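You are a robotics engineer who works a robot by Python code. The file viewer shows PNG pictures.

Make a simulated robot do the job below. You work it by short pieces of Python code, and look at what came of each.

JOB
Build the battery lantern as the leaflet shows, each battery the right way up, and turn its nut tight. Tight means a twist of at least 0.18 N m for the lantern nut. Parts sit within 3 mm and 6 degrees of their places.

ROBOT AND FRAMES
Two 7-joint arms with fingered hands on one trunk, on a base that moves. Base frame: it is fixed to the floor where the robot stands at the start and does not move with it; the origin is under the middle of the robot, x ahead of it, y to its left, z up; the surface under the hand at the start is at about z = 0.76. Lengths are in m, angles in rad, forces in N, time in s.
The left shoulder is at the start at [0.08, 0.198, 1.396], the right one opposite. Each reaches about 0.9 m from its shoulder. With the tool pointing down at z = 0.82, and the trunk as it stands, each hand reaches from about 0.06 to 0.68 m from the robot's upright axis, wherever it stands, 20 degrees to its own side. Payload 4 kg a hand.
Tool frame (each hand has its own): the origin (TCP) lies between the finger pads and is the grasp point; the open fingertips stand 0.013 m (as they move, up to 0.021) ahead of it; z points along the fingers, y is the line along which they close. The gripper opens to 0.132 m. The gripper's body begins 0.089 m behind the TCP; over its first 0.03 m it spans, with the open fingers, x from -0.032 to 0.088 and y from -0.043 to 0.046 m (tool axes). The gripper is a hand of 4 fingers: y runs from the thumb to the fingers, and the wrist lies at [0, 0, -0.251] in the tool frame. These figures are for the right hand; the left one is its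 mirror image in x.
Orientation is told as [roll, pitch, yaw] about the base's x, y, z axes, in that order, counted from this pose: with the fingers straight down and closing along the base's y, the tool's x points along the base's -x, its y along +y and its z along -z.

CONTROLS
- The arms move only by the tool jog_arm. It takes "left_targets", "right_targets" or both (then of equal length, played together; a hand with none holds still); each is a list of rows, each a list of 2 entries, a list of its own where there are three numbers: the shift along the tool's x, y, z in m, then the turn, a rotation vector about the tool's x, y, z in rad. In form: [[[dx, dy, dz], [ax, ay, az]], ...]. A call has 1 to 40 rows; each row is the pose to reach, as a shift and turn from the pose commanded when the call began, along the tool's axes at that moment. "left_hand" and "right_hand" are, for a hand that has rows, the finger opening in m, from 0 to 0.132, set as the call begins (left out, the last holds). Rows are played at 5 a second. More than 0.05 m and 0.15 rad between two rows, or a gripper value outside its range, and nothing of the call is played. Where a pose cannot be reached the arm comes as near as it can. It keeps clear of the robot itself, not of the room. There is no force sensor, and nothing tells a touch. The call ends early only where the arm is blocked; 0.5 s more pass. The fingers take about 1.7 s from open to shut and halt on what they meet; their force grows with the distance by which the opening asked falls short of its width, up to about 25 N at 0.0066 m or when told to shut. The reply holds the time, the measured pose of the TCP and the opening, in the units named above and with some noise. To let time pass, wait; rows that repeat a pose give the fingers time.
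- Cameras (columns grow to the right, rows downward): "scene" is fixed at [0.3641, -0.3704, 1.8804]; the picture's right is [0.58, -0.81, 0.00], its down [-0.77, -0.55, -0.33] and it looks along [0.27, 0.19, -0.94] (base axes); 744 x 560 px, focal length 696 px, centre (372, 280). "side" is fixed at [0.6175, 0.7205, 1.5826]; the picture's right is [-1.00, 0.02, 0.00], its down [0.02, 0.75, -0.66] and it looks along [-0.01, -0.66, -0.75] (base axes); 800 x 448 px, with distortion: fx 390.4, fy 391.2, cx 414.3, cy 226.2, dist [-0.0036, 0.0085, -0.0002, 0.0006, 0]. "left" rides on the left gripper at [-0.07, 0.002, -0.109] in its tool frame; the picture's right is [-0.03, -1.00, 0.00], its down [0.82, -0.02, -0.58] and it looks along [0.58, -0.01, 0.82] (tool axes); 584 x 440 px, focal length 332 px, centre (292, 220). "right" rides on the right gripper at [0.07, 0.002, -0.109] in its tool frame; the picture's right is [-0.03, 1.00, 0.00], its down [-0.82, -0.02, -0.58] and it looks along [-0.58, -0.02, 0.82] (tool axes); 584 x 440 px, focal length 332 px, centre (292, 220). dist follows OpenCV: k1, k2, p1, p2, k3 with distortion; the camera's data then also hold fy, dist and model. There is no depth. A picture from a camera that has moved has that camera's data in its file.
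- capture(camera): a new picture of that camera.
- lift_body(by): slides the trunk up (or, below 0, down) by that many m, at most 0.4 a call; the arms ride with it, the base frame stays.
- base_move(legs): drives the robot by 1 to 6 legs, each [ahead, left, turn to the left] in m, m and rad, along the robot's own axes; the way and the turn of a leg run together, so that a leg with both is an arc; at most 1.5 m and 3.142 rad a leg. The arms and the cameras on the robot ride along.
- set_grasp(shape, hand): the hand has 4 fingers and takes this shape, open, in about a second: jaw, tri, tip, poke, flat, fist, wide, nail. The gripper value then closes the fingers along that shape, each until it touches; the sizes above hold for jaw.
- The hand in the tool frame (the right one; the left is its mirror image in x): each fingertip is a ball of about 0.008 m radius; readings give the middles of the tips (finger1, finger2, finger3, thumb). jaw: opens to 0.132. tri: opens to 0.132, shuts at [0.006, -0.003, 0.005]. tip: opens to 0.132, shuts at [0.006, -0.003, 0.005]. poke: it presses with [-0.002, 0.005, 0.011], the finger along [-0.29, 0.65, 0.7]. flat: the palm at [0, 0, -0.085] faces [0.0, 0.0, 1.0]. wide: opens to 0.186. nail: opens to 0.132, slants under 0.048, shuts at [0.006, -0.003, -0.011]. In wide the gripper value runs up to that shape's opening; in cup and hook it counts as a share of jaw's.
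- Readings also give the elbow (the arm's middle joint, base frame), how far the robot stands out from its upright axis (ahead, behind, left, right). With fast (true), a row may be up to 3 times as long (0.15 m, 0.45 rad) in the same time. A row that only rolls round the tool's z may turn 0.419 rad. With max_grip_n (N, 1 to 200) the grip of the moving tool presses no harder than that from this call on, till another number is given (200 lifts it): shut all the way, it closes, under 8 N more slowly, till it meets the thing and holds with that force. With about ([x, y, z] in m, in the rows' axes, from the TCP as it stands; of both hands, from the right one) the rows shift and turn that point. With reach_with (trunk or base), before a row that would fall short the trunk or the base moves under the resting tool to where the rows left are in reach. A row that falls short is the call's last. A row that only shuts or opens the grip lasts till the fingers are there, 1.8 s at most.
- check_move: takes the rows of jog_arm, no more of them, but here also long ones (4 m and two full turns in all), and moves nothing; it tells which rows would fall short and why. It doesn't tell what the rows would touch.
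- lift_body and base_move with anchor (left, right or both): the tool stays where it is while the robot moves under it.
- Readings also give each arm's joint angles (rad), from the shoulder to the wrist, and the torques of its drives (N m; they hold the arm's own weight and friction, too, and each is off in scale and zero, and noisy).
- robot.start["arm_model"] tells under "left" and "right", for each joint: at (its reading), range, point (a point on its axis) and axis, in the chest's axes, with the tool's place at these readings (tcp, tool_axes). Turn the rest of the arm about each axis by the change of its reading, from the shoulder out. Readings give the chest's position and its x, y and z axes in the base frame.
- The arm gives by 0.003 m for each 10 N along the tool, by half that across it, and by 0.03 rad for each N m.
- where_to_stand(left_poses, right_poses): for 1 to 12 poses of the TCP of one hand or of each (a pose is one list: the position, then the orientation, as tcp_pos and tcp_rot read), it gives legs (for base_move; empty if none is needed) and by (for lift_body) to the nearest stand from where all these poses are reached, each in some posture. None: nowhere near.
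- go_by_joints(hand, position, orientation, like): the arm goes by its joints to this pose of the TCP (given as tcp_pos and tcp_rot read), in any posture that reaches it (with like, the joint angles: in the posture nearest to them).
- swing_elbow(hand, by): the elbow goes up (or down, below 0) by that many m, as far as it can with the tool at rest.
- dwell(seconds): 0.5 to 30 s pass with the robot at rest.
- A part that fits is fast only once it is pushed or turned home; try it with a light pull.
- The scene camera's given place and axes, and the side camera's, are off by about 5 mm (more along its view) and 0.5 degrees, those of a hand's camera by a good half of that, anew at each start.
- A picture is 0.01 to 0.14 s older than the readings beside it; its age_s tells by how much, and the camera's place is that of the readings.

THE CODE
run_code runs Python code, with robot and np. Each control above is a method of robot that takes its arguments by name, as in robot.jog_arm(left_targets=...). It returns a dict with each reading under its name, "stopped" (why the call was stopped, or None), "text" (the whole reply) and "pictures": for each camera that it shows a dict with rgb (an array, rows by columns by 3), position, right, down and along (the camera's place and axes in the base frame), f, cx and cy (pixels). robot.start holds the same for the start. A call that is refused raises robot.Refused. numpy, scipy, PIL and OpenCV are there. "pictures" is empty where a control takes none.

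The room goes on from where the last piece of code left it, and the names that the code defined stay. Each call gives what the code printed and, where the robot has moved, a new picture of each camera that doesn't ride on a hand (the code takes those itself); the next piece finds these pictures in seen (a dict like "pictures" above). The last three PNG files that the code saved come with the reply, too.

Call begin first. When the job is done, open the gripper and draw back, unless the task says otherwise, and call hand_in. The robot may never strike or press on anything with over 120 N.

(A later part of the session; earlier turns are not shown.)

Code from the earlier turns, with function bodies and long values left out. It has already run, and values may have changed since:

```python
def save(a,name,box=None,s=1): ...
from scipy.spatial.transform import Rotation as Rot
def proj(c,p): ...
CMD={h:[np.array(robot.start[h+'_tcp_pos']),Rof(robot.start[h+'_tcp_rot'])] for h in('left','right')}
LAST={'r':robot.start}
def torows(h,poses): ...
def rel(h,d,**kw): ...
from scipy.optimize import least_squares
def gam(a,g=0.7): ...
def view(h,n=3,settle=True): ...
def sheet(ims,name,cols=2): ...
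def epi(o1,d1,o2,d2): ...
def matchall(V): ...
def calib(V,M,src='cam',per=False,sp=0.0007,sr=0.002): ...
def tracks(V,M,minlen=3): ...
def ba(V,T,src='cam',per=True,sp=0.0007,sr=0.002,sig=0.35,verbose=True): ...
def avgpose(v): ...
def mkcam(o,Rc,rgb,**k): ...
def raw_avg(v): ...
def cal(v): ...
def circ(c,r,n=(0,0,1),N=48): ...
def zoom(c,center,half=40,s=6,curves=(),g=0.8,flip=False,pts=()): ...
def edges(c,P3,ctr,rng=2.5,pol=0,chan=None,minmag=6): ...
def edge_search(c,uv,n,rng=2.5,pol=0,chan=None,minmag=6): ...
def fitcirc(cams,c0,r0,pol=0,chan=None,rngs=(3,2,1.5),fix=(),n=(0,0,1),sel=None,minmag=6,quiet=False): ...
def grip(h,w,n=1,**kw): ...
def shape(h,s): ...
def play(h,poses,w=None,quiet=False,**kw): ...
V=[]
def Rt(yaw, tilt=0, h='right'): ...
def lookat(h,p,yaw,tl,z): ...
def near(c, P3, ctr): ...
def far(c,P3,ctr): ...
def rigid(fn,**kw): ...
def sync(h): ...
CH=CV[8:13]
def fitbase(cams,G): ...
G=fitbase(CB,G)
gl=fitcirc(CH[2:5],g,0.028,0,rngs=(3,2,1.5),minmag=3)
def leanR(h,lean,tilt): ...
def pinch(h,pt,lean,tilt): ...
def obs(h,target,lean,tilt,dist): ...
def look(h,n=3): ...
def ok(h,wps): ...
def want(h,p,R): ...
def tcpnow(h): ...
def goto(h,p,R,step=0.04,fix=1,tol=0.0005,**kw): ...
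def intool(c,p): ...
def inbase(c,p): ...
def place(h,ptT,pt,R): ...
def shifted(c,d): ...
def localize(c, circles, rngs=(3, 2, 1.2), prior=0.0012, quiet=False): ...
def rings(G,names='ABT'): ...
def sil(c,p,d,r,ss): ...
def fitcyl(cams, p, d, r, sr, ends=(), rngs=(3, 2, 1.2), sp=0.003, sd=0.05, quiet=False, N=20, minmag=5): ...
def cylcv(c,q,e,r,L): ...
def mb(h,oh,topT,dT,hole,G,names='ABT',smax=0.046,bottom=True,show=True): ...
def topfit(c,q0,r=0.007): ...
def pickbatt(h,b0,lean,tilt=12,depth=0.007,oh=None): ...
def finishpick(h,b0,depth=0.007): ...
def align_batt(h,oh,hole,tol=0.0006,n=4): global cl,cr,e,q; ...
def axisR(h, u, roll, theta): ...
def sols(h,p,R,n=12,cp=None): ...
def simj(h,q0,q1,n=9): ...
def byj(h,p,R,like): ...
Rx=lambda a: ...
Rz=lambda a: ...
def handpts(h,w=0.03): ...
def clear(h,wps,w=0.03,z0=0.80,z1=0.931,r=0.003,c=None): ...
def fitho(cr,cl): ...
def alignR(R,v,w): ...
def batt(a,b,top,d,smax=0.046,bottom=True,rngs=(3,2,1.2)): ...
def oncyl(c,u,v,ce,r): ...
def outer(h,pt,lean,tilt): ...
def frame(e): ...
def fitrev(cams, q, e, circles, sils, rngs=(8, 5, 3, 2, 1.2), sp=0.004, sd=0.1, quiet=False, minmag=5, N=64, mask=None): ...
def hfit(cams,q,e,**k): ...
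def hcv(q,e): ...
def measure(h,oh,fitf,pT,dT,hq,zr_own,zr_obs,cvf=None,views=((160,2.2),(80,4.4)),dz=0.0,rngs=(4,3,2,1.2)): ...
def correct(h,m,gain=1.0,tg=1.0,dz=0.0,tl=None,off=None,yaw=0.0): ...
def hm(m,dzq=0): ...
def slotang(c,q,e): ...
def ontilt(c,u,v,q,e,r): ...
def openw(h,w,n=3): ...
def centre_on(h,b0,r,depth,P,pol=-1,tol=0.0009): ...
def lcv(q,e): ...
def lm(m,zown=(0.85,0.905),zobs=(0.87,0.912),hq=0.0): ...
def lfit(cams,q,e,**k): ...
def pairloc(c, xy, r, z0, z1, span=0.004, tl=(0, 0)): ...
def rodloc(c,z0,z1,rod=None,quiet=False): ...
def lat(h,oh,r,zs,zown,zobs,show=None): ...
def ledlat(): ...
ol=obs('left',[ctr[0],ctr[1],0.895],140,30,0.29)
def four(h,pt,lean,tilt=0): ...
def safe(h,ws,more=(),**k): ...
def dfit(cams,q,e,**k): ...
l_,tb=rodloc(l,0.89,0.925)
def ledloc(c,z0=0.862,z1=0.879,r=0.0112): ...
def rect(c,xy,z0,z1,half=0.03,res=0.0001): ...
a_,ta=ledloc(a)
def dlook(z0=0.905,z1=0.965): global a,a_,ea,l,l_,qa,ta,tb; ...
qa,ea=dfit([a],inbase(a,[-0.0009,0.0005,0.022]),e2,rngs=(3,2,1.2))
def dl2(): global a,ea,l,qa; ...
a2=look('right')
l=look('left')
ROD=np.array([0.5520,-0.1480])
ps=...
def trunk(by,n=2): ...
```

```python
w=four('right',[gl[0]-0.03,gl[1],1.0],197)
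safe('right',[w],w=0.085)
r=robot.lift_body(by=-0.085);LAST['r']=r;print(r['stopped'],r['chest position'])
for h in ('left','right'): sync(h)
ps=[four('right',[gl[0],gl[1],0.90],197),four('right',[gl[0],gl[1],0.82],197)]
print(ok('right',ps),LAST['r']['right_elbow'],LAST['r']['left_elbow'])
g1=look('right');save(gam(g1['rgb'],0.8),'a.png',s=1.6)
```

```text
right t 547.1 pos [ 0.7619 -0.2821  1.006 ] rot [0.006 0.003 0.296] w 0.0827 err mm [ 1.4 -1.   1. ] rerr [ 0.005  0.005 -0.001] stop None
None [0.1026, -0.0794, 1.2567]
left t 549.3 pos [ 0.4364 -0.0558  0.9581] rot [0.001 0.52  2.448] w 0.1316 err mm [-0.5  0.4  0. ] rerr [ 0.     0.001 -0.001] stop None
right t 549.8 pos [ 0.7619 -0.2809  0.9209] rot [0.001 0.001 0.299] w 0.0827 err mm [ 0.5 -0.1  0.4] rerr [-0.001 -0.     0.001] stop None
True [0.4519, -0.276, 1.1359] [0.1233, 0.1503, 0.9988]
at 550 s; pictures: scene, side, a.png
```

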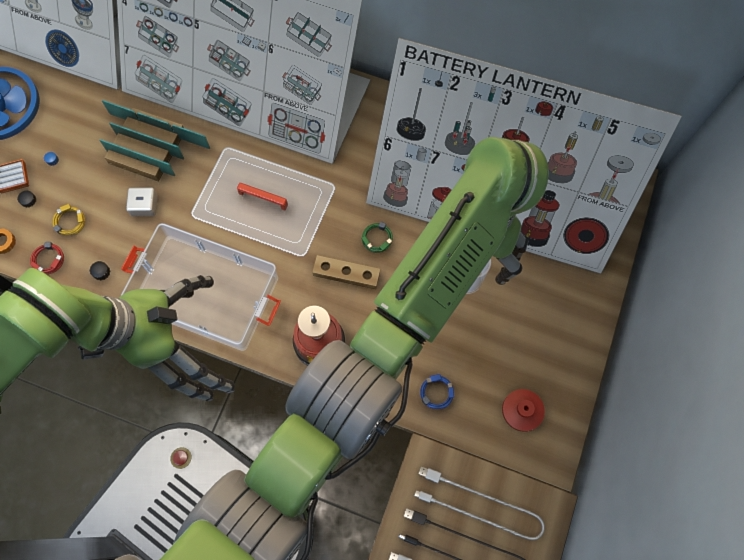

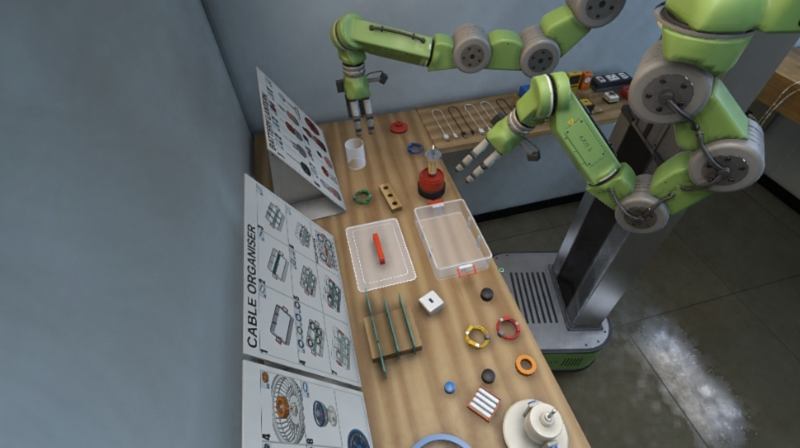

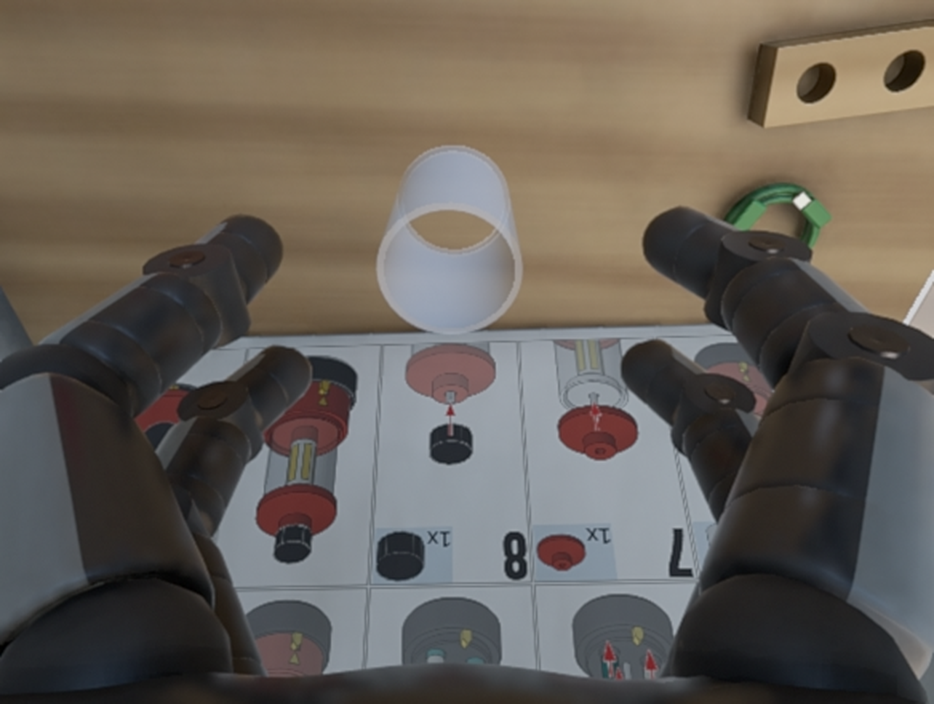

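```python
gb=fitcirc([g1],[gl[0],gl[1],0.760],0.029,0,fix=(2,),rngs=(5,3,2,1.2),sel=near)
gt=fitcirc([g1],[gl[0],gl[1],0.839],0.029,-1,fix=(2,),rngs=(5,3,2,1.2))
goto('right',*four('right',[gt[0],gt[1],0.868],197),step=0.02,fix=0)
g2=look('right')
gt=fitcirc([g1,g2],gt[:3],gt[3],-1,rngs=(4,2,1.2))
gi=fitcirc([g2],gt[:3],gt[3]-0.003,0,fix=(2,),rngs=(2,1.2))
gb=fitcirc([g2],[gt[0],gt[1],0.760],gt[3],-1,fix=(2,),rngs=(3,2,1.2),sel=near)
cv=[circ(gt[:3],gt[3]),circ(gi[:3],gi[3]),circ(gb[:3],gb[3])]
sheet([zoom(g1,gt[:3]-[0,0,0.03],80,4.4,cv),zoom(g2,gt[:3]-[0,0,0.03],110,3.2,cv)],'a.png')
```

```text
circle [ 789.04 -279.57  760.     29.45] n 22 med 0.13
circle [ 789.13 -279.36  839.     29.11] n 39 med 0.1
right err mm [-2.5  0.3  0.4] mrad [-1.1  3.1 -0.4]
circle [ 793.33 -278.52  830.64   30.39] n 54 med 0.14
circle [ 793.93 -279.42  830.64   27.71] n 36 med 0.1
circle [ 791.86 -278.47  760.     29.01] n 15 med 0.15
at 552 s; pictures: scene, side, a.png
```

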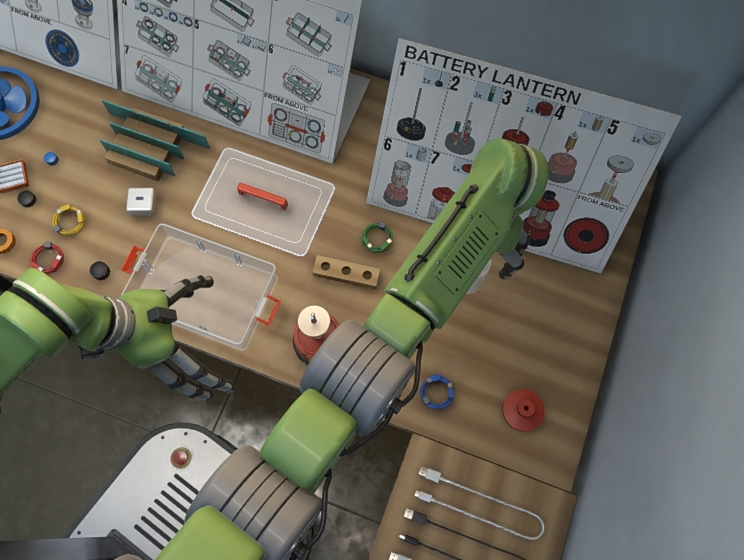

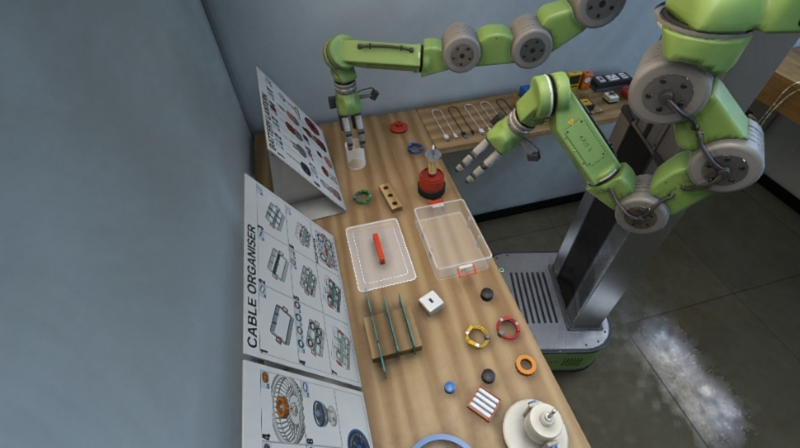

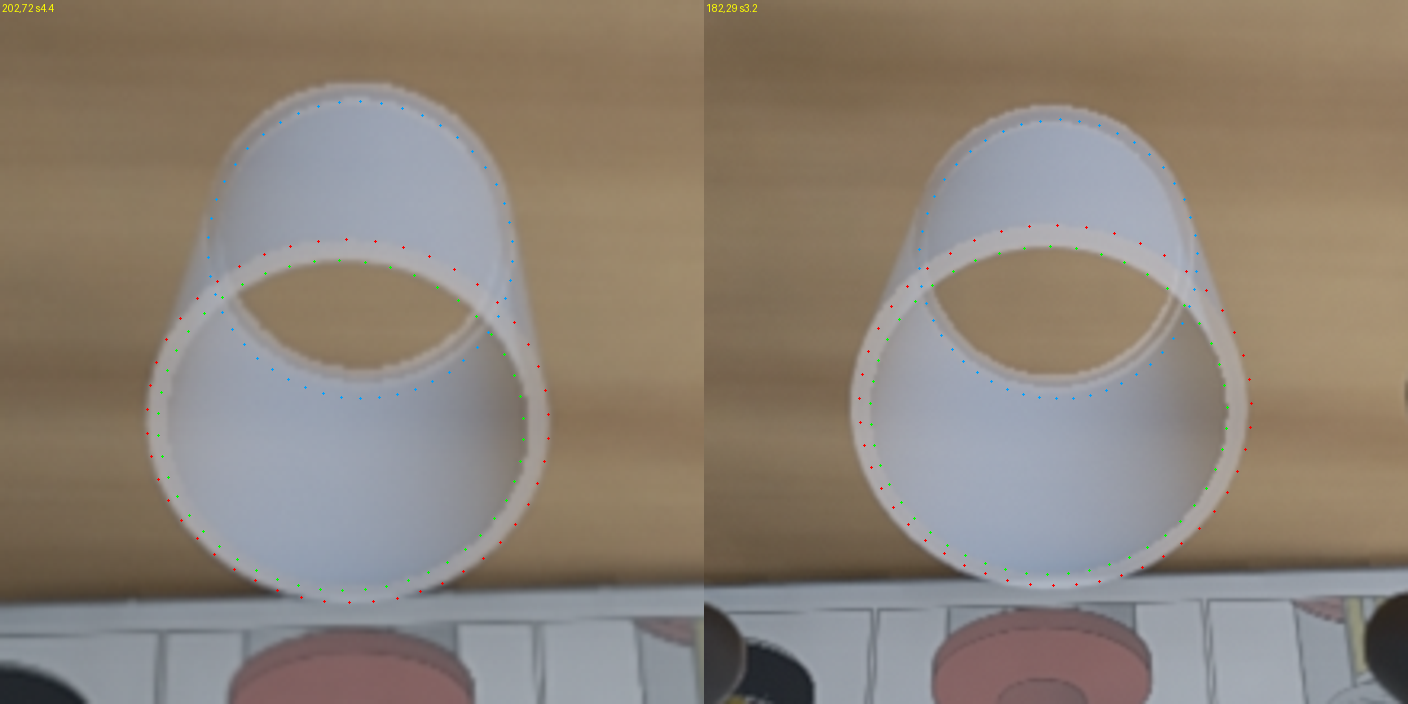

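```python
def gfit0(c,x0,rngs=(3,2,1.2,1)):
    x=np.array(x0,float)
    def mod(x): return [(np.r_[x[:2],x[2]],x[3],None),(np.r_[x[:2],x[2]],x[4],None),(np.r_[x[:2],0.760],x[3],near),(np.r_[x[:2],0.760],x[4],far)]
    for rng in rngs:
        E=[]
        for ce,r,sel in mod(x):
            P3=circ(ce,r);e,nn,k=edges(c,P3,ce,rng,0,None,4)
            if sel: k&=sel(c,P3,ce)
            E.append((e,nn,k))
        f=lambda y: np.concatenate([((proj(c,circ(ce,r))-e)*nn).sum(1)[k] for (ce,r,_),(e,nn,k) in zip(mod(y),E)])
        s=least_squares(f,x,loss='cauchy',f_scale=0.4,x_scale=1e-3);x=s.x
    print(np.round(x*1000,2),len(s.fun),np.median(abs(s.fun)).round(2));return x,[circ(ce,r) for ce,r,_ in mod(x)]
x1,cv1=gfit0(g1,[0.7892,-0.2794,0.839,0.029,0.026],rngs=(1.5,1.2,1))
x2,cv2=gfit0(g2,[0.7895,-0.2805,0.839,0.029,0.026],rngs=(2.2,1.5,1.2,1))
sheet([zoom(g1,gt[:3]-[0,0,0.03],80,4.4,cv1),zoom(g2,gt[:3]-[0,0,0.03],110,3.2,cv2)],'a.png')
```

```text
[ 788.49 -279.54  840.2    28.95   26.  ] 122 0.11
[ 789.6  -280.52  839.88   28.9    26.03] 128 0.11
at 552 s; pictures: a.png
```

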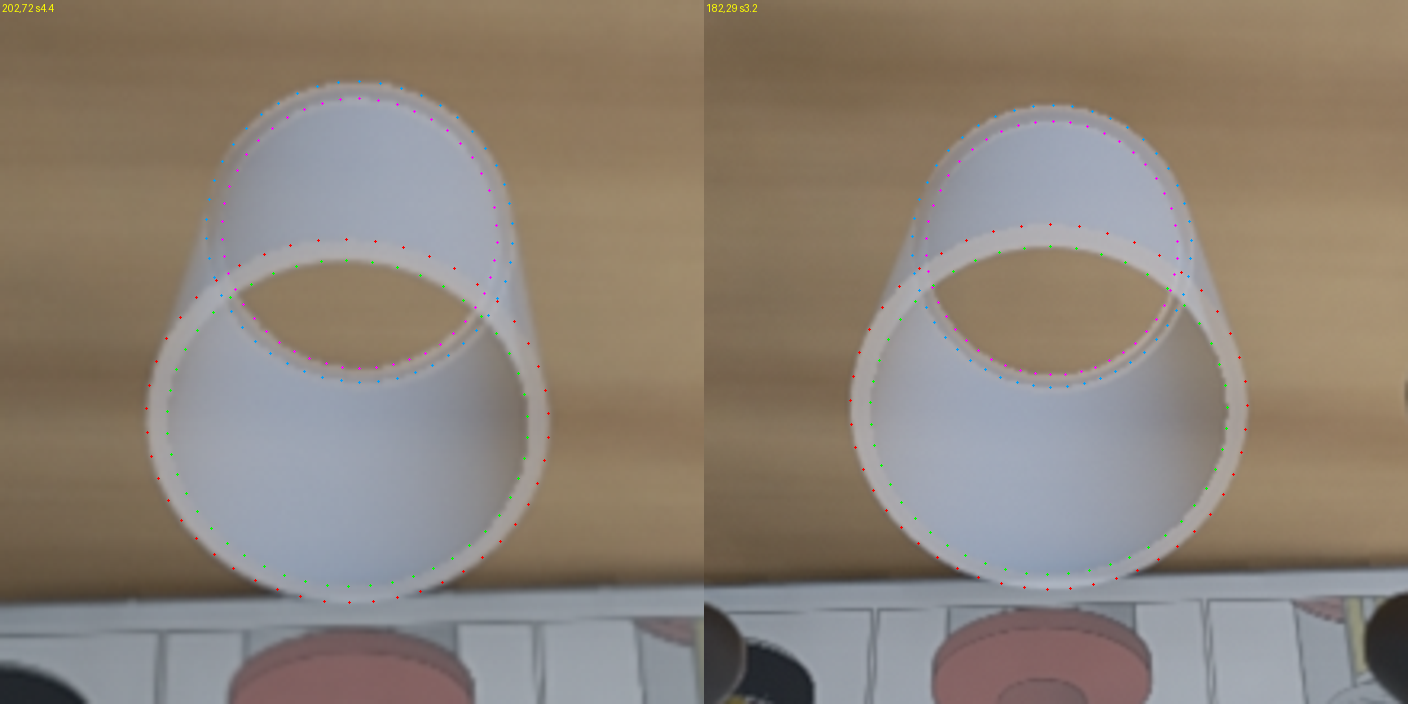

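```python
def gfit(cams,q,e,**k):
    ks=list(range(len(cams)));k.setdefault('sp',0.002);k.setdefault('sd',0.03);k.setdefault('minmag',4);k.setdefault('rngs',(2.5,1.8,1.2,1))
    return fitrev(cams,q,e,[(0.080,.029,'all',ks),(0.080,.026,'all',ks),(0,.029,'near',ks),(0,.026,'all',ks)],[],**k)
def gcv(q,e): return [circ(q+e*.08,.029,e),circ(q+e*.08,.026,e),circ(q,.029,e),circ(q,.026,e)]
gq=np.r_[x2[:2],0.760];g=intool(g2,gq+[0,0,0.065]);print(g)
dv=g2['tcp'][1]@(g-[0,0,0.005]);print(dv)
rel('right',[dv[0]*0.8,dv[1]*0.8,0],quiet=True,w=0.072)
rel('right',[0,0,dv[2]],step=0.008,quiet=True)
for i in range(3):
    g3=look('right');x3,cv3=gfit0(g3,x2,rngs=(3,2,1.2,1));g=intool(g3,np.r_[x3[:2],0.825]);print(g)
    if np.linalg.norm(g[:2])<0.0009 or i==2: break
    dv=g3['tcp'][1]@(g-[0,0,0.005]);dv[2]=0;rel('right',dv*0.7,quiet=True)
print(g3['tcp'])
save(zoom(g3,np.r_[x3[:2],0.81],160,2.6,cv3),'a.png')
```

```text
[ 0.0023 -0.0002  0.0477]
[-0.002  -0.0008 -0.0427]
[ 789.04 -280.21  839.66   28.83   25.95] 132 0.16
[0.0013 0.0017 0.0046]
[ 789.05 -280.21  839.81   28.89   26.04] 135 0.13
[-0.0005 -0.0001  0.0048]
(array([ 0.7886, -0.2803,  0.8298]), array([[-0.9563, -0.2924,  0.003 ],
       [-0.2924,  0.9563,  0.0008],
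       [-0.0031, -0.0001, -1.    ]]))
at 556 s; pictures: scene, side, a.png
```

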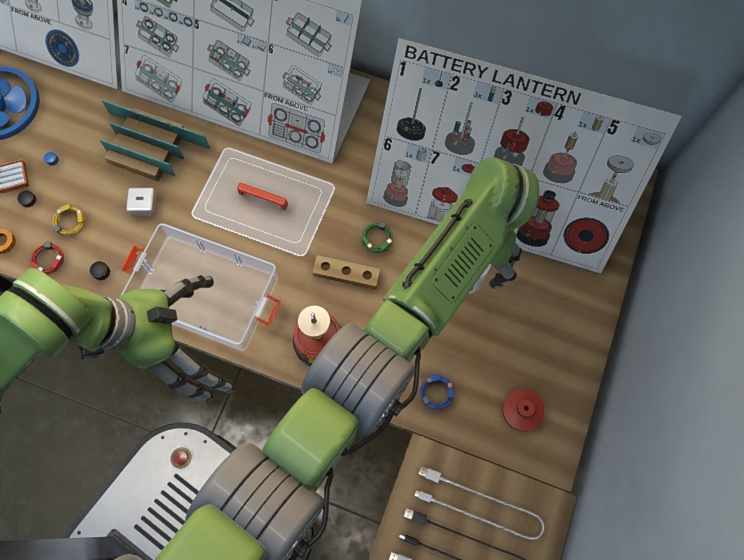

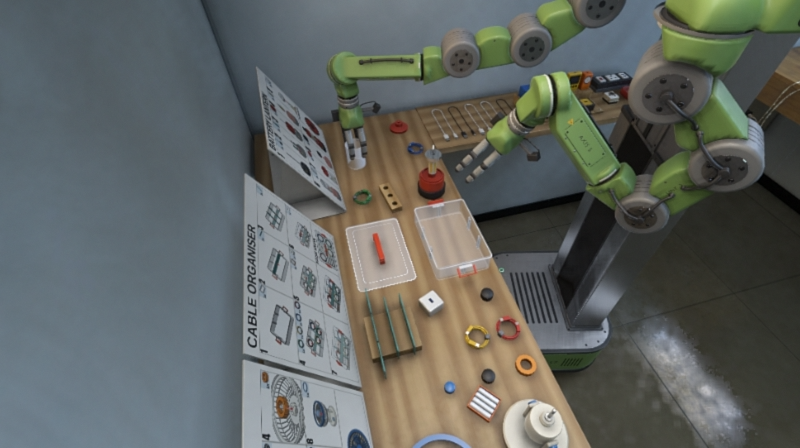

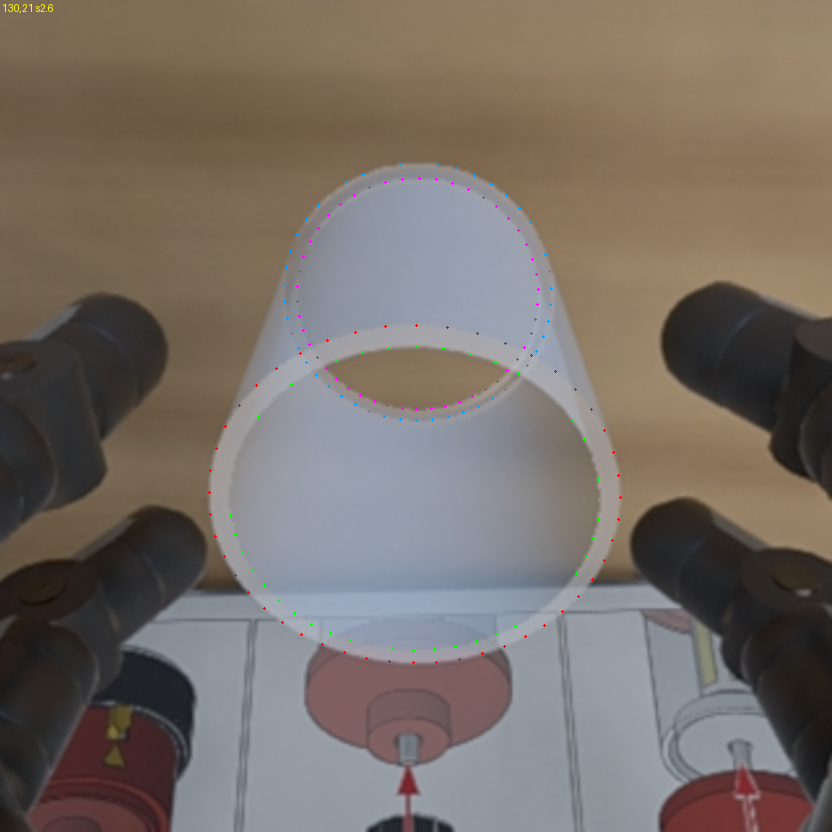

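```python
grip('right',0.054,2,max_grip_n=8)
grip('right',0.034,4)
for i in range(2):
    r=robot.dwell(seconds=0.5);print(r['right_width'],np.array(r['right_fingertips'])[:,1].round(4))
g4=look('right');q,e=gfit([g4],np.r_[x3[:2],0.760],[0,0,1]);print(intool(g4,q),g4['tcp'][1].T@e);pT=intool(g4,q)
rel('right',[0,0,0.008],step=0.003,quiet=True)
robot.dwell(seconds=1.0)
g5=look('right');q,e=gfit([g5],inbase(g5,pT),[0,0,1]);pT=intool(g5,q);dT=g5['tcp'][1].T@e;print(pT,dT,np.array(LAST['r']['right_fingertips'])[:,1].round(4))
save(zoom(g5,q+e*0.05,160,2.6,gcv(q,e)),'a.png')
```

```text
right w 0.0525 [[0.0177, 0.0342, 0.0053], [-0.0177, 0.0351, 0.0063], [-0.0182, -0.034, 0.0062], [0.0194, -0.0344, 0.0055]]
right w 0.0419 [[0.0178, 0.0292, 0.005], [-0.0178, 0.0294, 0.0049], [-0.0175, -0.0296, 0.0045], [0.019, -0.0274, 0.0051]]
0.0419 [ 0.0292  0.0294 -0.0296 -0.0274]
0.0419 [ 0.0292  0.0294 -0.0296 -0.0274]
rev [ 788.73 -280.    760.11] [0.002 0.001 1.   ] n 183 med 0.16
[-0.      0.0003  0.0696] [-0.0054  0.0001 -1.    ]
rev [ 788.21 -280.51  767.31] [0.003 0.002 1.   ] n 189 med 0.13
[0.     0.0002 0.0696] [-0.0058  0.0004 -1.    ] [ 0.0292  0.0294 -0.0296 -0.0274]
at 563 s; pictures: scene, side, a.png
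```

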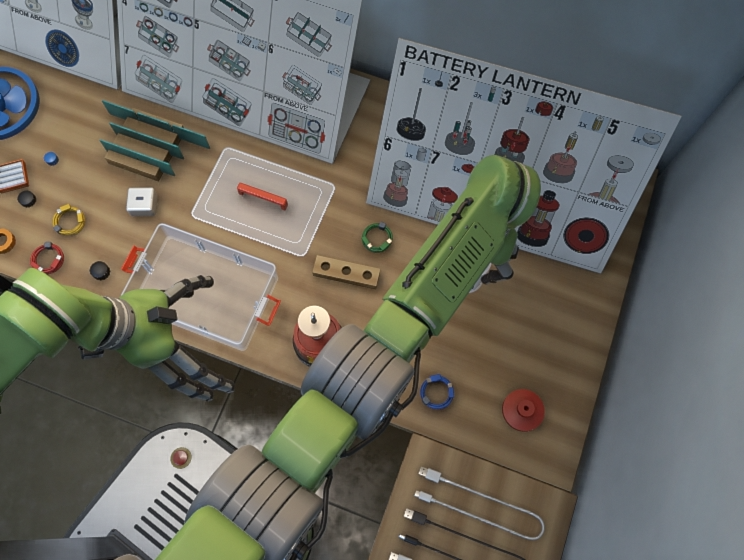

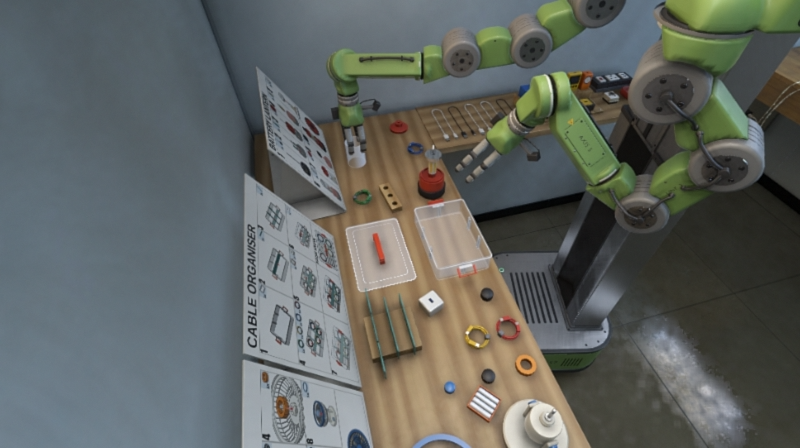

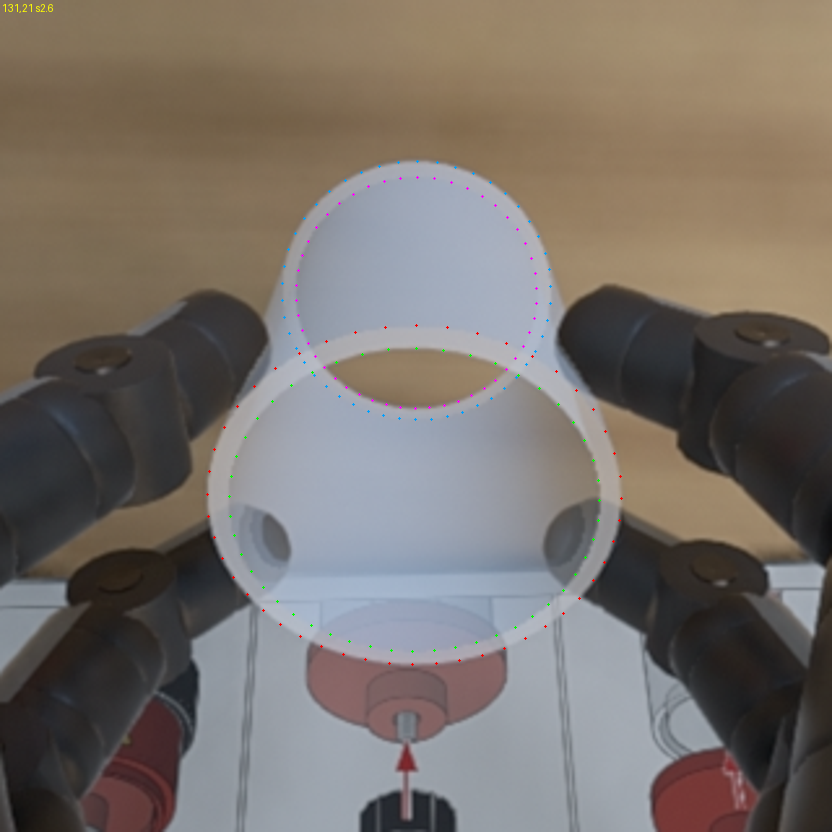

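```python
safe('right',[(CMD['right'][0]+[-0.02,-0.005,0.04],CMD['right'][1])],step=0.015,quiet=True)
r=robot.lift_body(by=0.16);LAST['r']=r;print(r['stopped'],r['chest position'])
for h in ('left','right'): sync(h)
ol2=obs('left',np.r_[ROD,0.875],140,30,0.27);print(ol,ol2[0])
safe('left',[ol2],quiet=True)
Rv=leanR('right',240,0);Rv=Rot.from_rotvec(np.cross(Rv@dT,[0,0,1])).as_matrix()@Rv
w1=place('right',pT,[0.66,-0.22,0.96],leanR('right',220,0));w3=want('right',*place('right',pT,[ROD[0],ROD[1],0.948],Rv))
print(CMD['right'][0],ok('right',[w1,w3]))
safe('right',[w1,w3],step=0.025,rstep=0.08)
a=look('right');l=look('left')
q,e=gfit([a],inbase(a,pT),a['tcp'][1]@dT);print(intool(a,q),a['tcp'][1].T@e)
sheet([zoom(a,q+e*0.03,160,2.2,gcv(q,e)),zoom(l,q-[0,0,0.03],140,704/280,gcv(q,e),g=0.6,flip=True)[:704,:704]],'a.png')
```

```text
None [0.1021, -0.0805, 1.4088]
left t 566.9 pos [ 0.4366 -0.0565  1.1167] rot [0.001 0.522 2.448] w 0.1316 err mm [0.1 0.4 0.5] rerr [-0.001  0.001 -0.   ] stop None
right t 567.4 pos [ 0.7693 -0.2856  1.0359] rot [ 0.    -0.004  0.295] w 0.0406 err mm [ 0.4  0.5 -0.4] rerr [-0.001 -0.001 -0.001] stop None
(array([ 0.4367, -0.0562,  0.9574]), array([[ 0.6634, -0.6428,  0.383 ],
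       [-0.5567, -0.766 , -0.3214],
       [ 0.5   ,  0.    , -0.866 ]])) [ 0.4509 -0.0659  0.929 ]
[ 0.7689 -0.2861  1.0363] True
right t 571.9 pos [ 0.5529 -0.1484  1.0169] rot [-0.003  0.002  1.043] w 0.0415 err mm [-0.4  0.2 -0. ] rerr [-0.005  0.    -0.003] stop None
rev [ 553.94 -147.63  947.47] [0.001 0.004 1.   ] n 213 med 0.14
[-0.0003  0.0004  0.0697] [-0.0015 -0.0003 -1.    ]
at 573 s; pictures: scene, side, a.png
```

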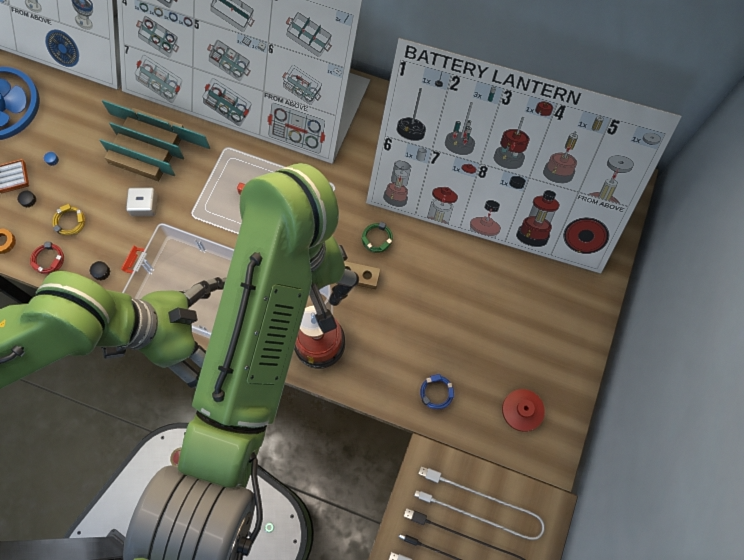

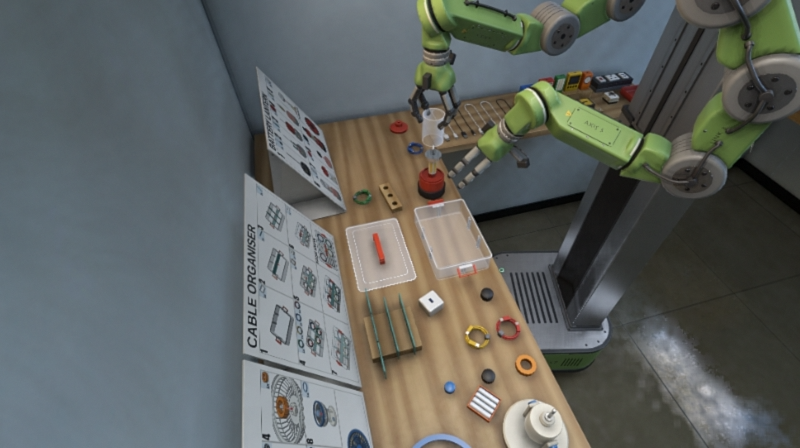

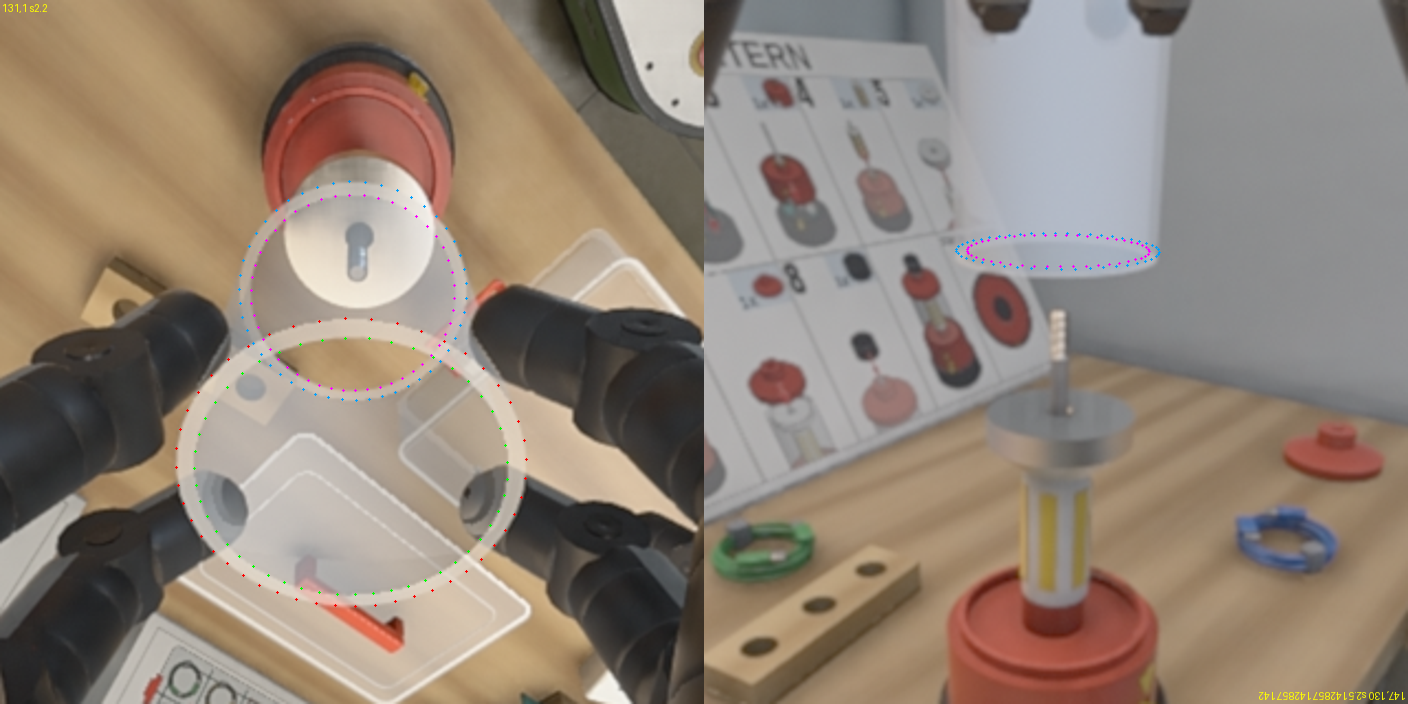

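```python
pT=intool(a,q);dT=a['tcp'][1].T@e
rel('right',[-0.0012,-0.0003,-0.040],step=0.008,quiet=True)
def gmeas(show=True,zr=(0.905,0.925)):
    global a,l,qa,ea,qb,eb,ta,tb
    a=look('right');l=cal(view('left',3,False));V.pop()
    qa,ea=gfit([a],inbase(a,pT),a['tcp'][1]@dT,quiet=True)
    ha,_=hfit([a],np.r_[ROD,0.790],[0,0,1],rngs=(4,3,2,1.2),sd=0.003,quiet=True)
    ra=fitcirc([a],np.r_[ROD,0.8985],0.0233,0,fix=(2,3),rngs=(4,2,1.2),quiet=True)
    rb=fitcirc([l],np.r_[ROD,0.8975],0.0233,0,fix=(2,3),rngs=(3,2,1.2),quiet=True)
    hb=pairloc(l,ROD,0.037,0.800,0.815);tb=hb[2]
    v=np.r_[ROD-a['position'][:2],0];v/=np.linalg.norm(v);ta=np.array([-v[1],v[0],0])
    gs=[pairloc(l,ROD,0.029,qa[2]+z0,qa[2]+z1) for z0,z1 in((0.004,0.02),(0.03,0.05))]
    print('z',qa[2].round(4),'tilt',ea[:2].round(3),'intool',intool(a,qa),'tq',LAST['r']['right_joint torques'])
    print(' own ta: globe %.2f housing %.2f disc %.2f | own tb: globe %.2f housing %.2f disc %.2f'%tuple(t[:2]@(x[:2]-ROD)*1000 for t in(ta,tb) for x in (qa,ha,ra)))
    print(' obs tb: globe',[(round(g[0]*1000,2),round(g[1]*1000,2)) for g in gs],'housing %.2f (r %.2f) disc %.2f rod %.2f'%(hb[0]*1000,hb[1]*1000,tb[:2]@(rb[:2]-ROD)*1000,pairloc(l,ROD,0.003,*zr)[0]*1000))
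    if show: sheet([zoom(a,qa+ea*0.02,140,2.5,gcv(qa,ea)[2:]),zoom(l,qa,70,5,g=0.6,flip=True)],'a.png')
gmeas()
```

```text
z 0.9067 tilt [0.002 0.005] intool [-0.0003  0.0004  0.0697] tq [1.31, 6.32, 9.94, 9.42, -0.12, 0.04, -0.05]
 own ta: globe 0.96 housing -0.48 disc 0.29 | own tb: globe -0.50 housing 0.55 disc 0.13
 obs tb: globe [(np.float64(-0.09), np.float64(29.45)), (np.float64(-0.11), np.float64(29.28))] housing 1.18 (r 37.13) disc -0.29 rod 0.52
at 575 s; pictures: scene, side, a.png
```

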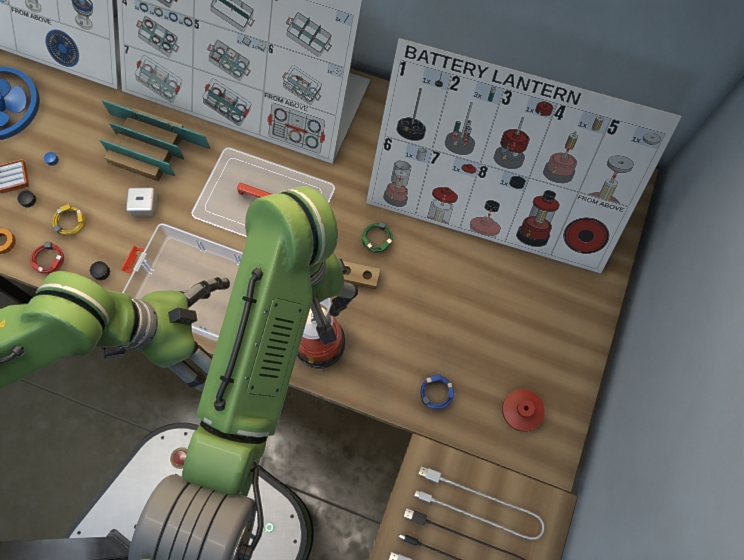

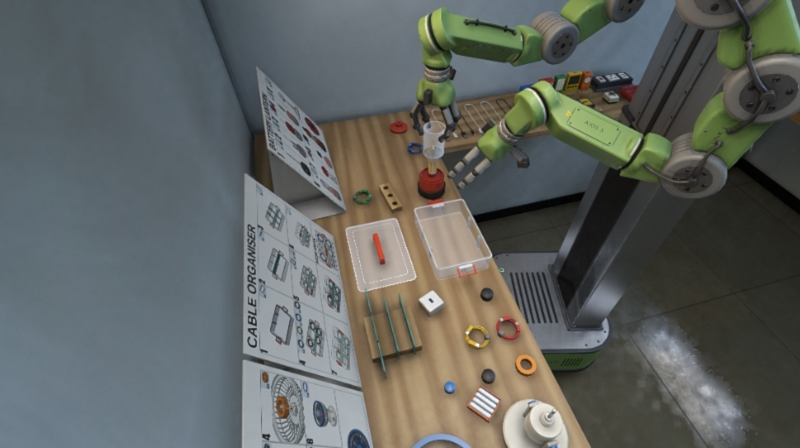

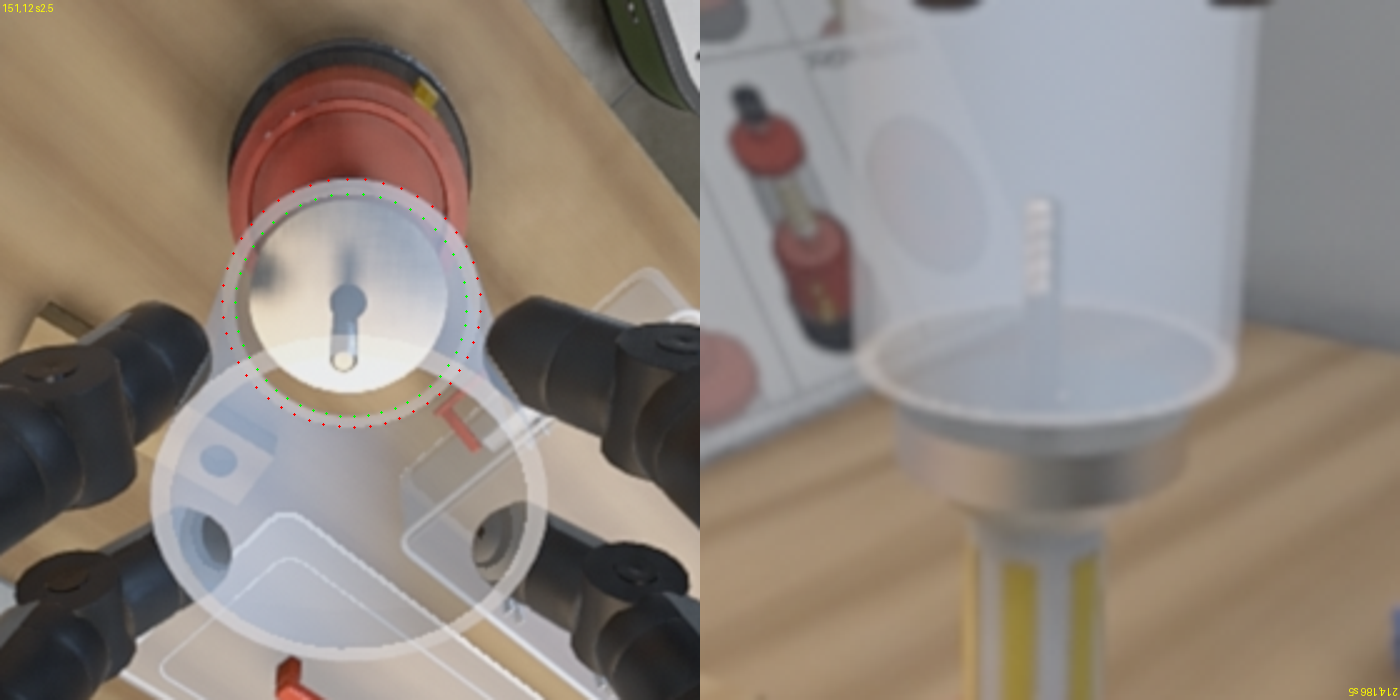

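```python
def mv(da,db,dz=0,**k):
    o=np.linalg.solve(np.array([ta[:2],tb[:2]]),[da/1000,db/1000]);rel('right',[o[0],o[1],dz],quiet=True,**k)
mv(-0.7,0.8)
rel('right',[0,0,-0.022],step=0.0025,quiet=True)
gmeas(False)
rel('right',[0,0,-0.050],step=0.004,quiet=True)
gmeas()
```

```text
z 0.8848 tilt [-0.004  0.002] intool [-0.0007  0.0002  0.0697] tq [1.37, 6.51, 9.52, 9.55, -0.14, -0.04, -0.07]
 own ta: globe 0.25 housing -0.30 disc 0.71 | own tb: globe 2.50 housing 2.17 disc 1.54
 obs tb: globe [(np.float64(1.55), np.float64(29.17)), (np.float64(1.6), np.float64(29.35))] housing 1.08 (r 37.12) disc -0.21 rod 0.38
z 0.8351 tilt [-0.003  0.002] intool [-0.0006  0.0002  0.0697] tq [1.24, 6.69, 9.2, 9.37, -0.1, -0.07, -0.04]
 own ta: globe 0.03 housing -0.64 disc 0.32 | own tb: globe 0.66 housing 1.81 disc 0.86
 obs tb: globe [(np.float64(0.64), np.float64(29.19)), (np.float64(0.52), np.float64(29.26))] housing 1.10 (r 37.10) disc 0.54 rod 0.17
at 582 s; pictures: scene, side, a.png
```

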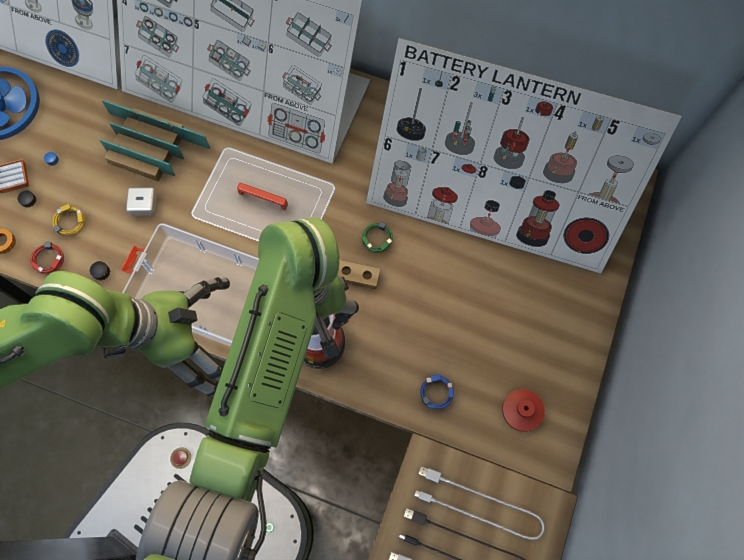

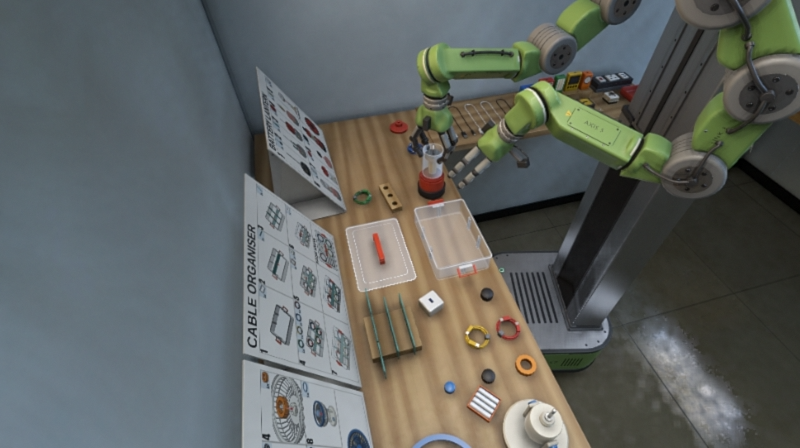

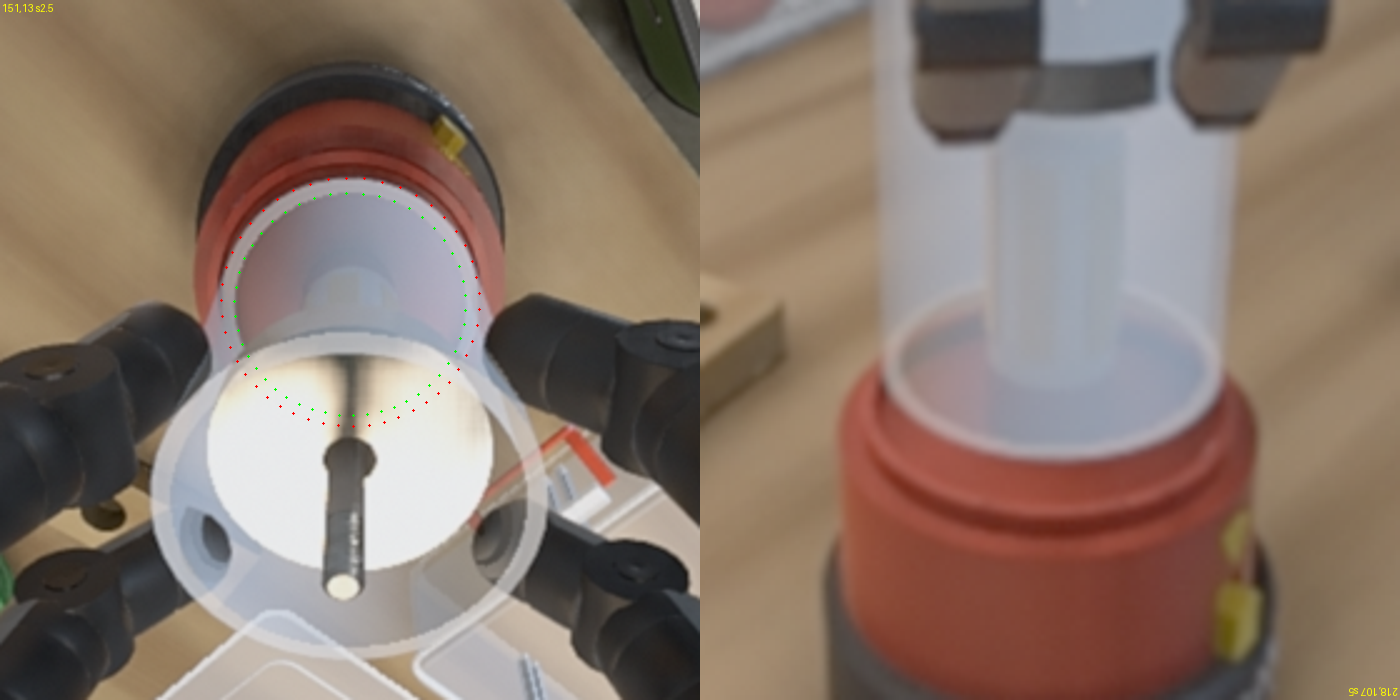

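```python
mv(-0.4,0.35,-0.0055,step=0.0015)
gmeas()
```

```text
z 0.8284 tilt [-0.003  0.003] intool [-0.0006  0.0002  0.0697] tq [1.65, 6.48, 9.26, 9.06, -0.12, 0.01, -0.07]
 own ta: globe 0.25 housing -0.76 disc 0.76 | own tb: globe 1.53 housing 1.63 disc 0.67
 obs tb: globe [(np.float64(1.53), np.float64(29.16)), (np.float64(1.4), np.float64(29.2))] housing 1.10 (r 37.13) disc 1.97 rod -1.33
at 583 s; pictures: scene, side, a.png
```

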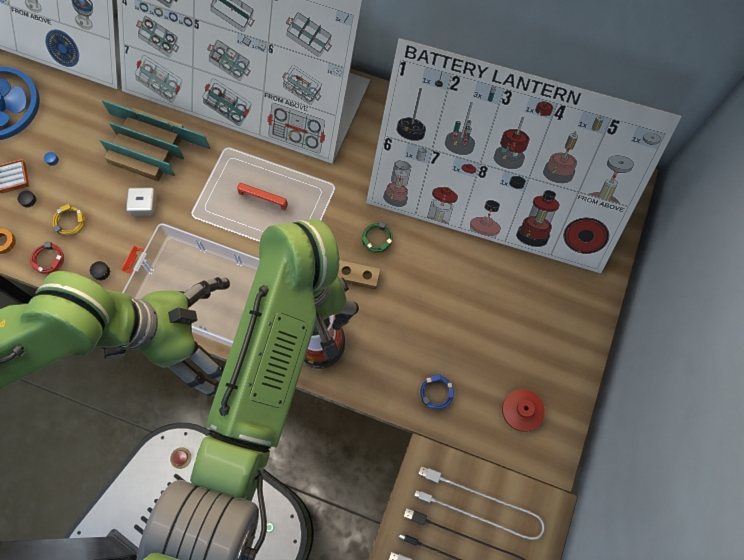

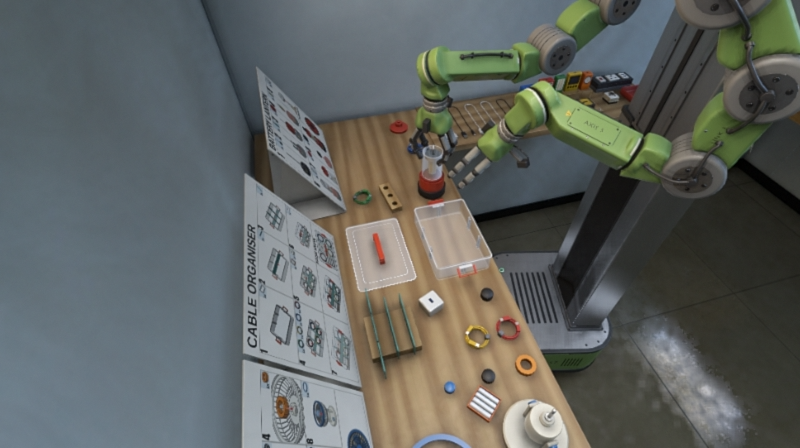

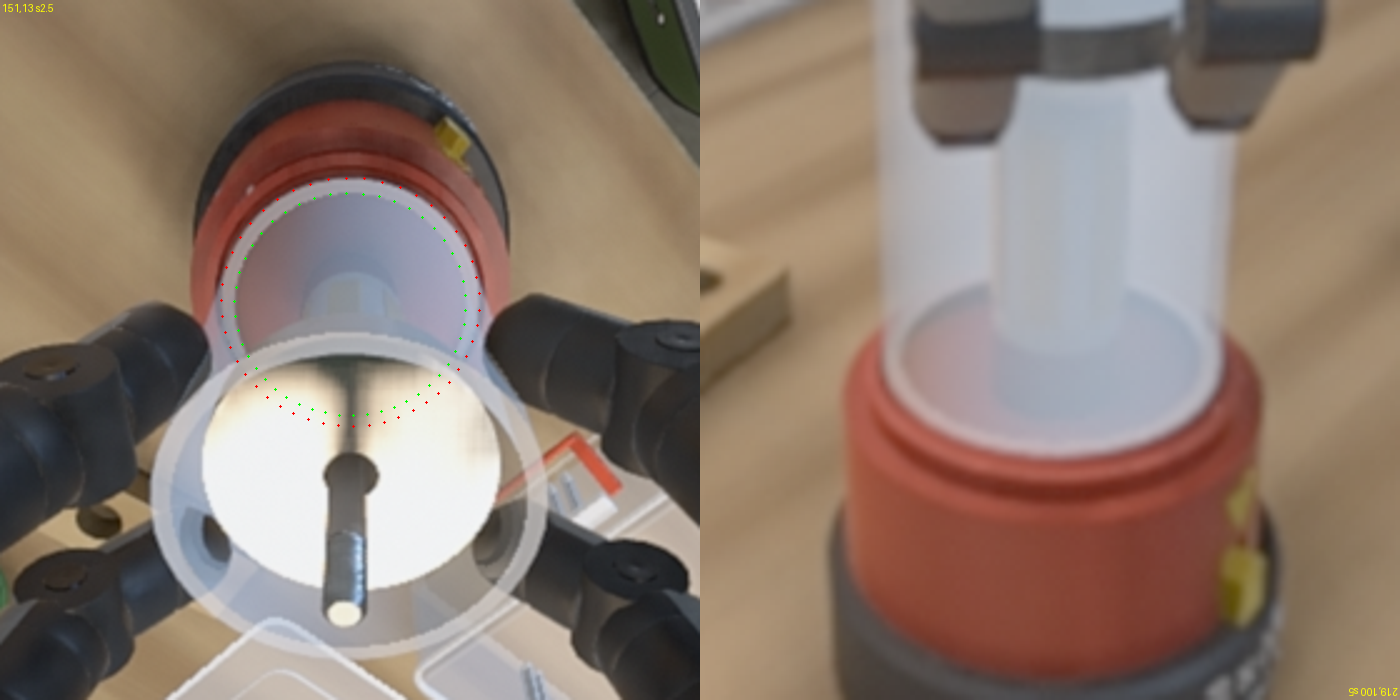

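```python
mv(-0.2,-0.15,-0.004,step=0.001)
gmeas(False)
rel('right',[0,0,-0.0025],step=0.001,quiet=True)
gmeas()
```

```text
z 0.8242 tilt [-0.005  0.002] intool [-0.0008  0.0001  0.0698] tq [1.54, 6.79, 9.2, 9.54, -0.16, -0.04, -0.05]
 own ta: globe -0.63 housing -0.65 disc 0.42 | own tb: globe 0.31 housing 0.59 disc 0.42
 obs tb: globe [(np.float64(0.59), np.float64(29.15)), (np.float64(0.5), np.float64(29.15))] housing 1.09 (r 37.10) disc 1.07 rod -2.46
z 0.8216 tilt [ 0.002 -0.001] intool [-0.001   0.0005  0.0701] tq [1.3, 6.71, 8.94, 9.37, -0.17, -0.03, -0.02]
 own ta: globe -0.26 housing -0.60 disc 0.45 | own tb: globe 0.82 housing 1.26 disc 0.56
 obs tb: globe [(np.float64(0.22), np.float64(29.19)), (np.float64(0.33), np.float64(29.14))] housing 1.07 (r 37.10) disc 1.13 rod -2.45
at 587 s; pictures: scene, side, a.png
```

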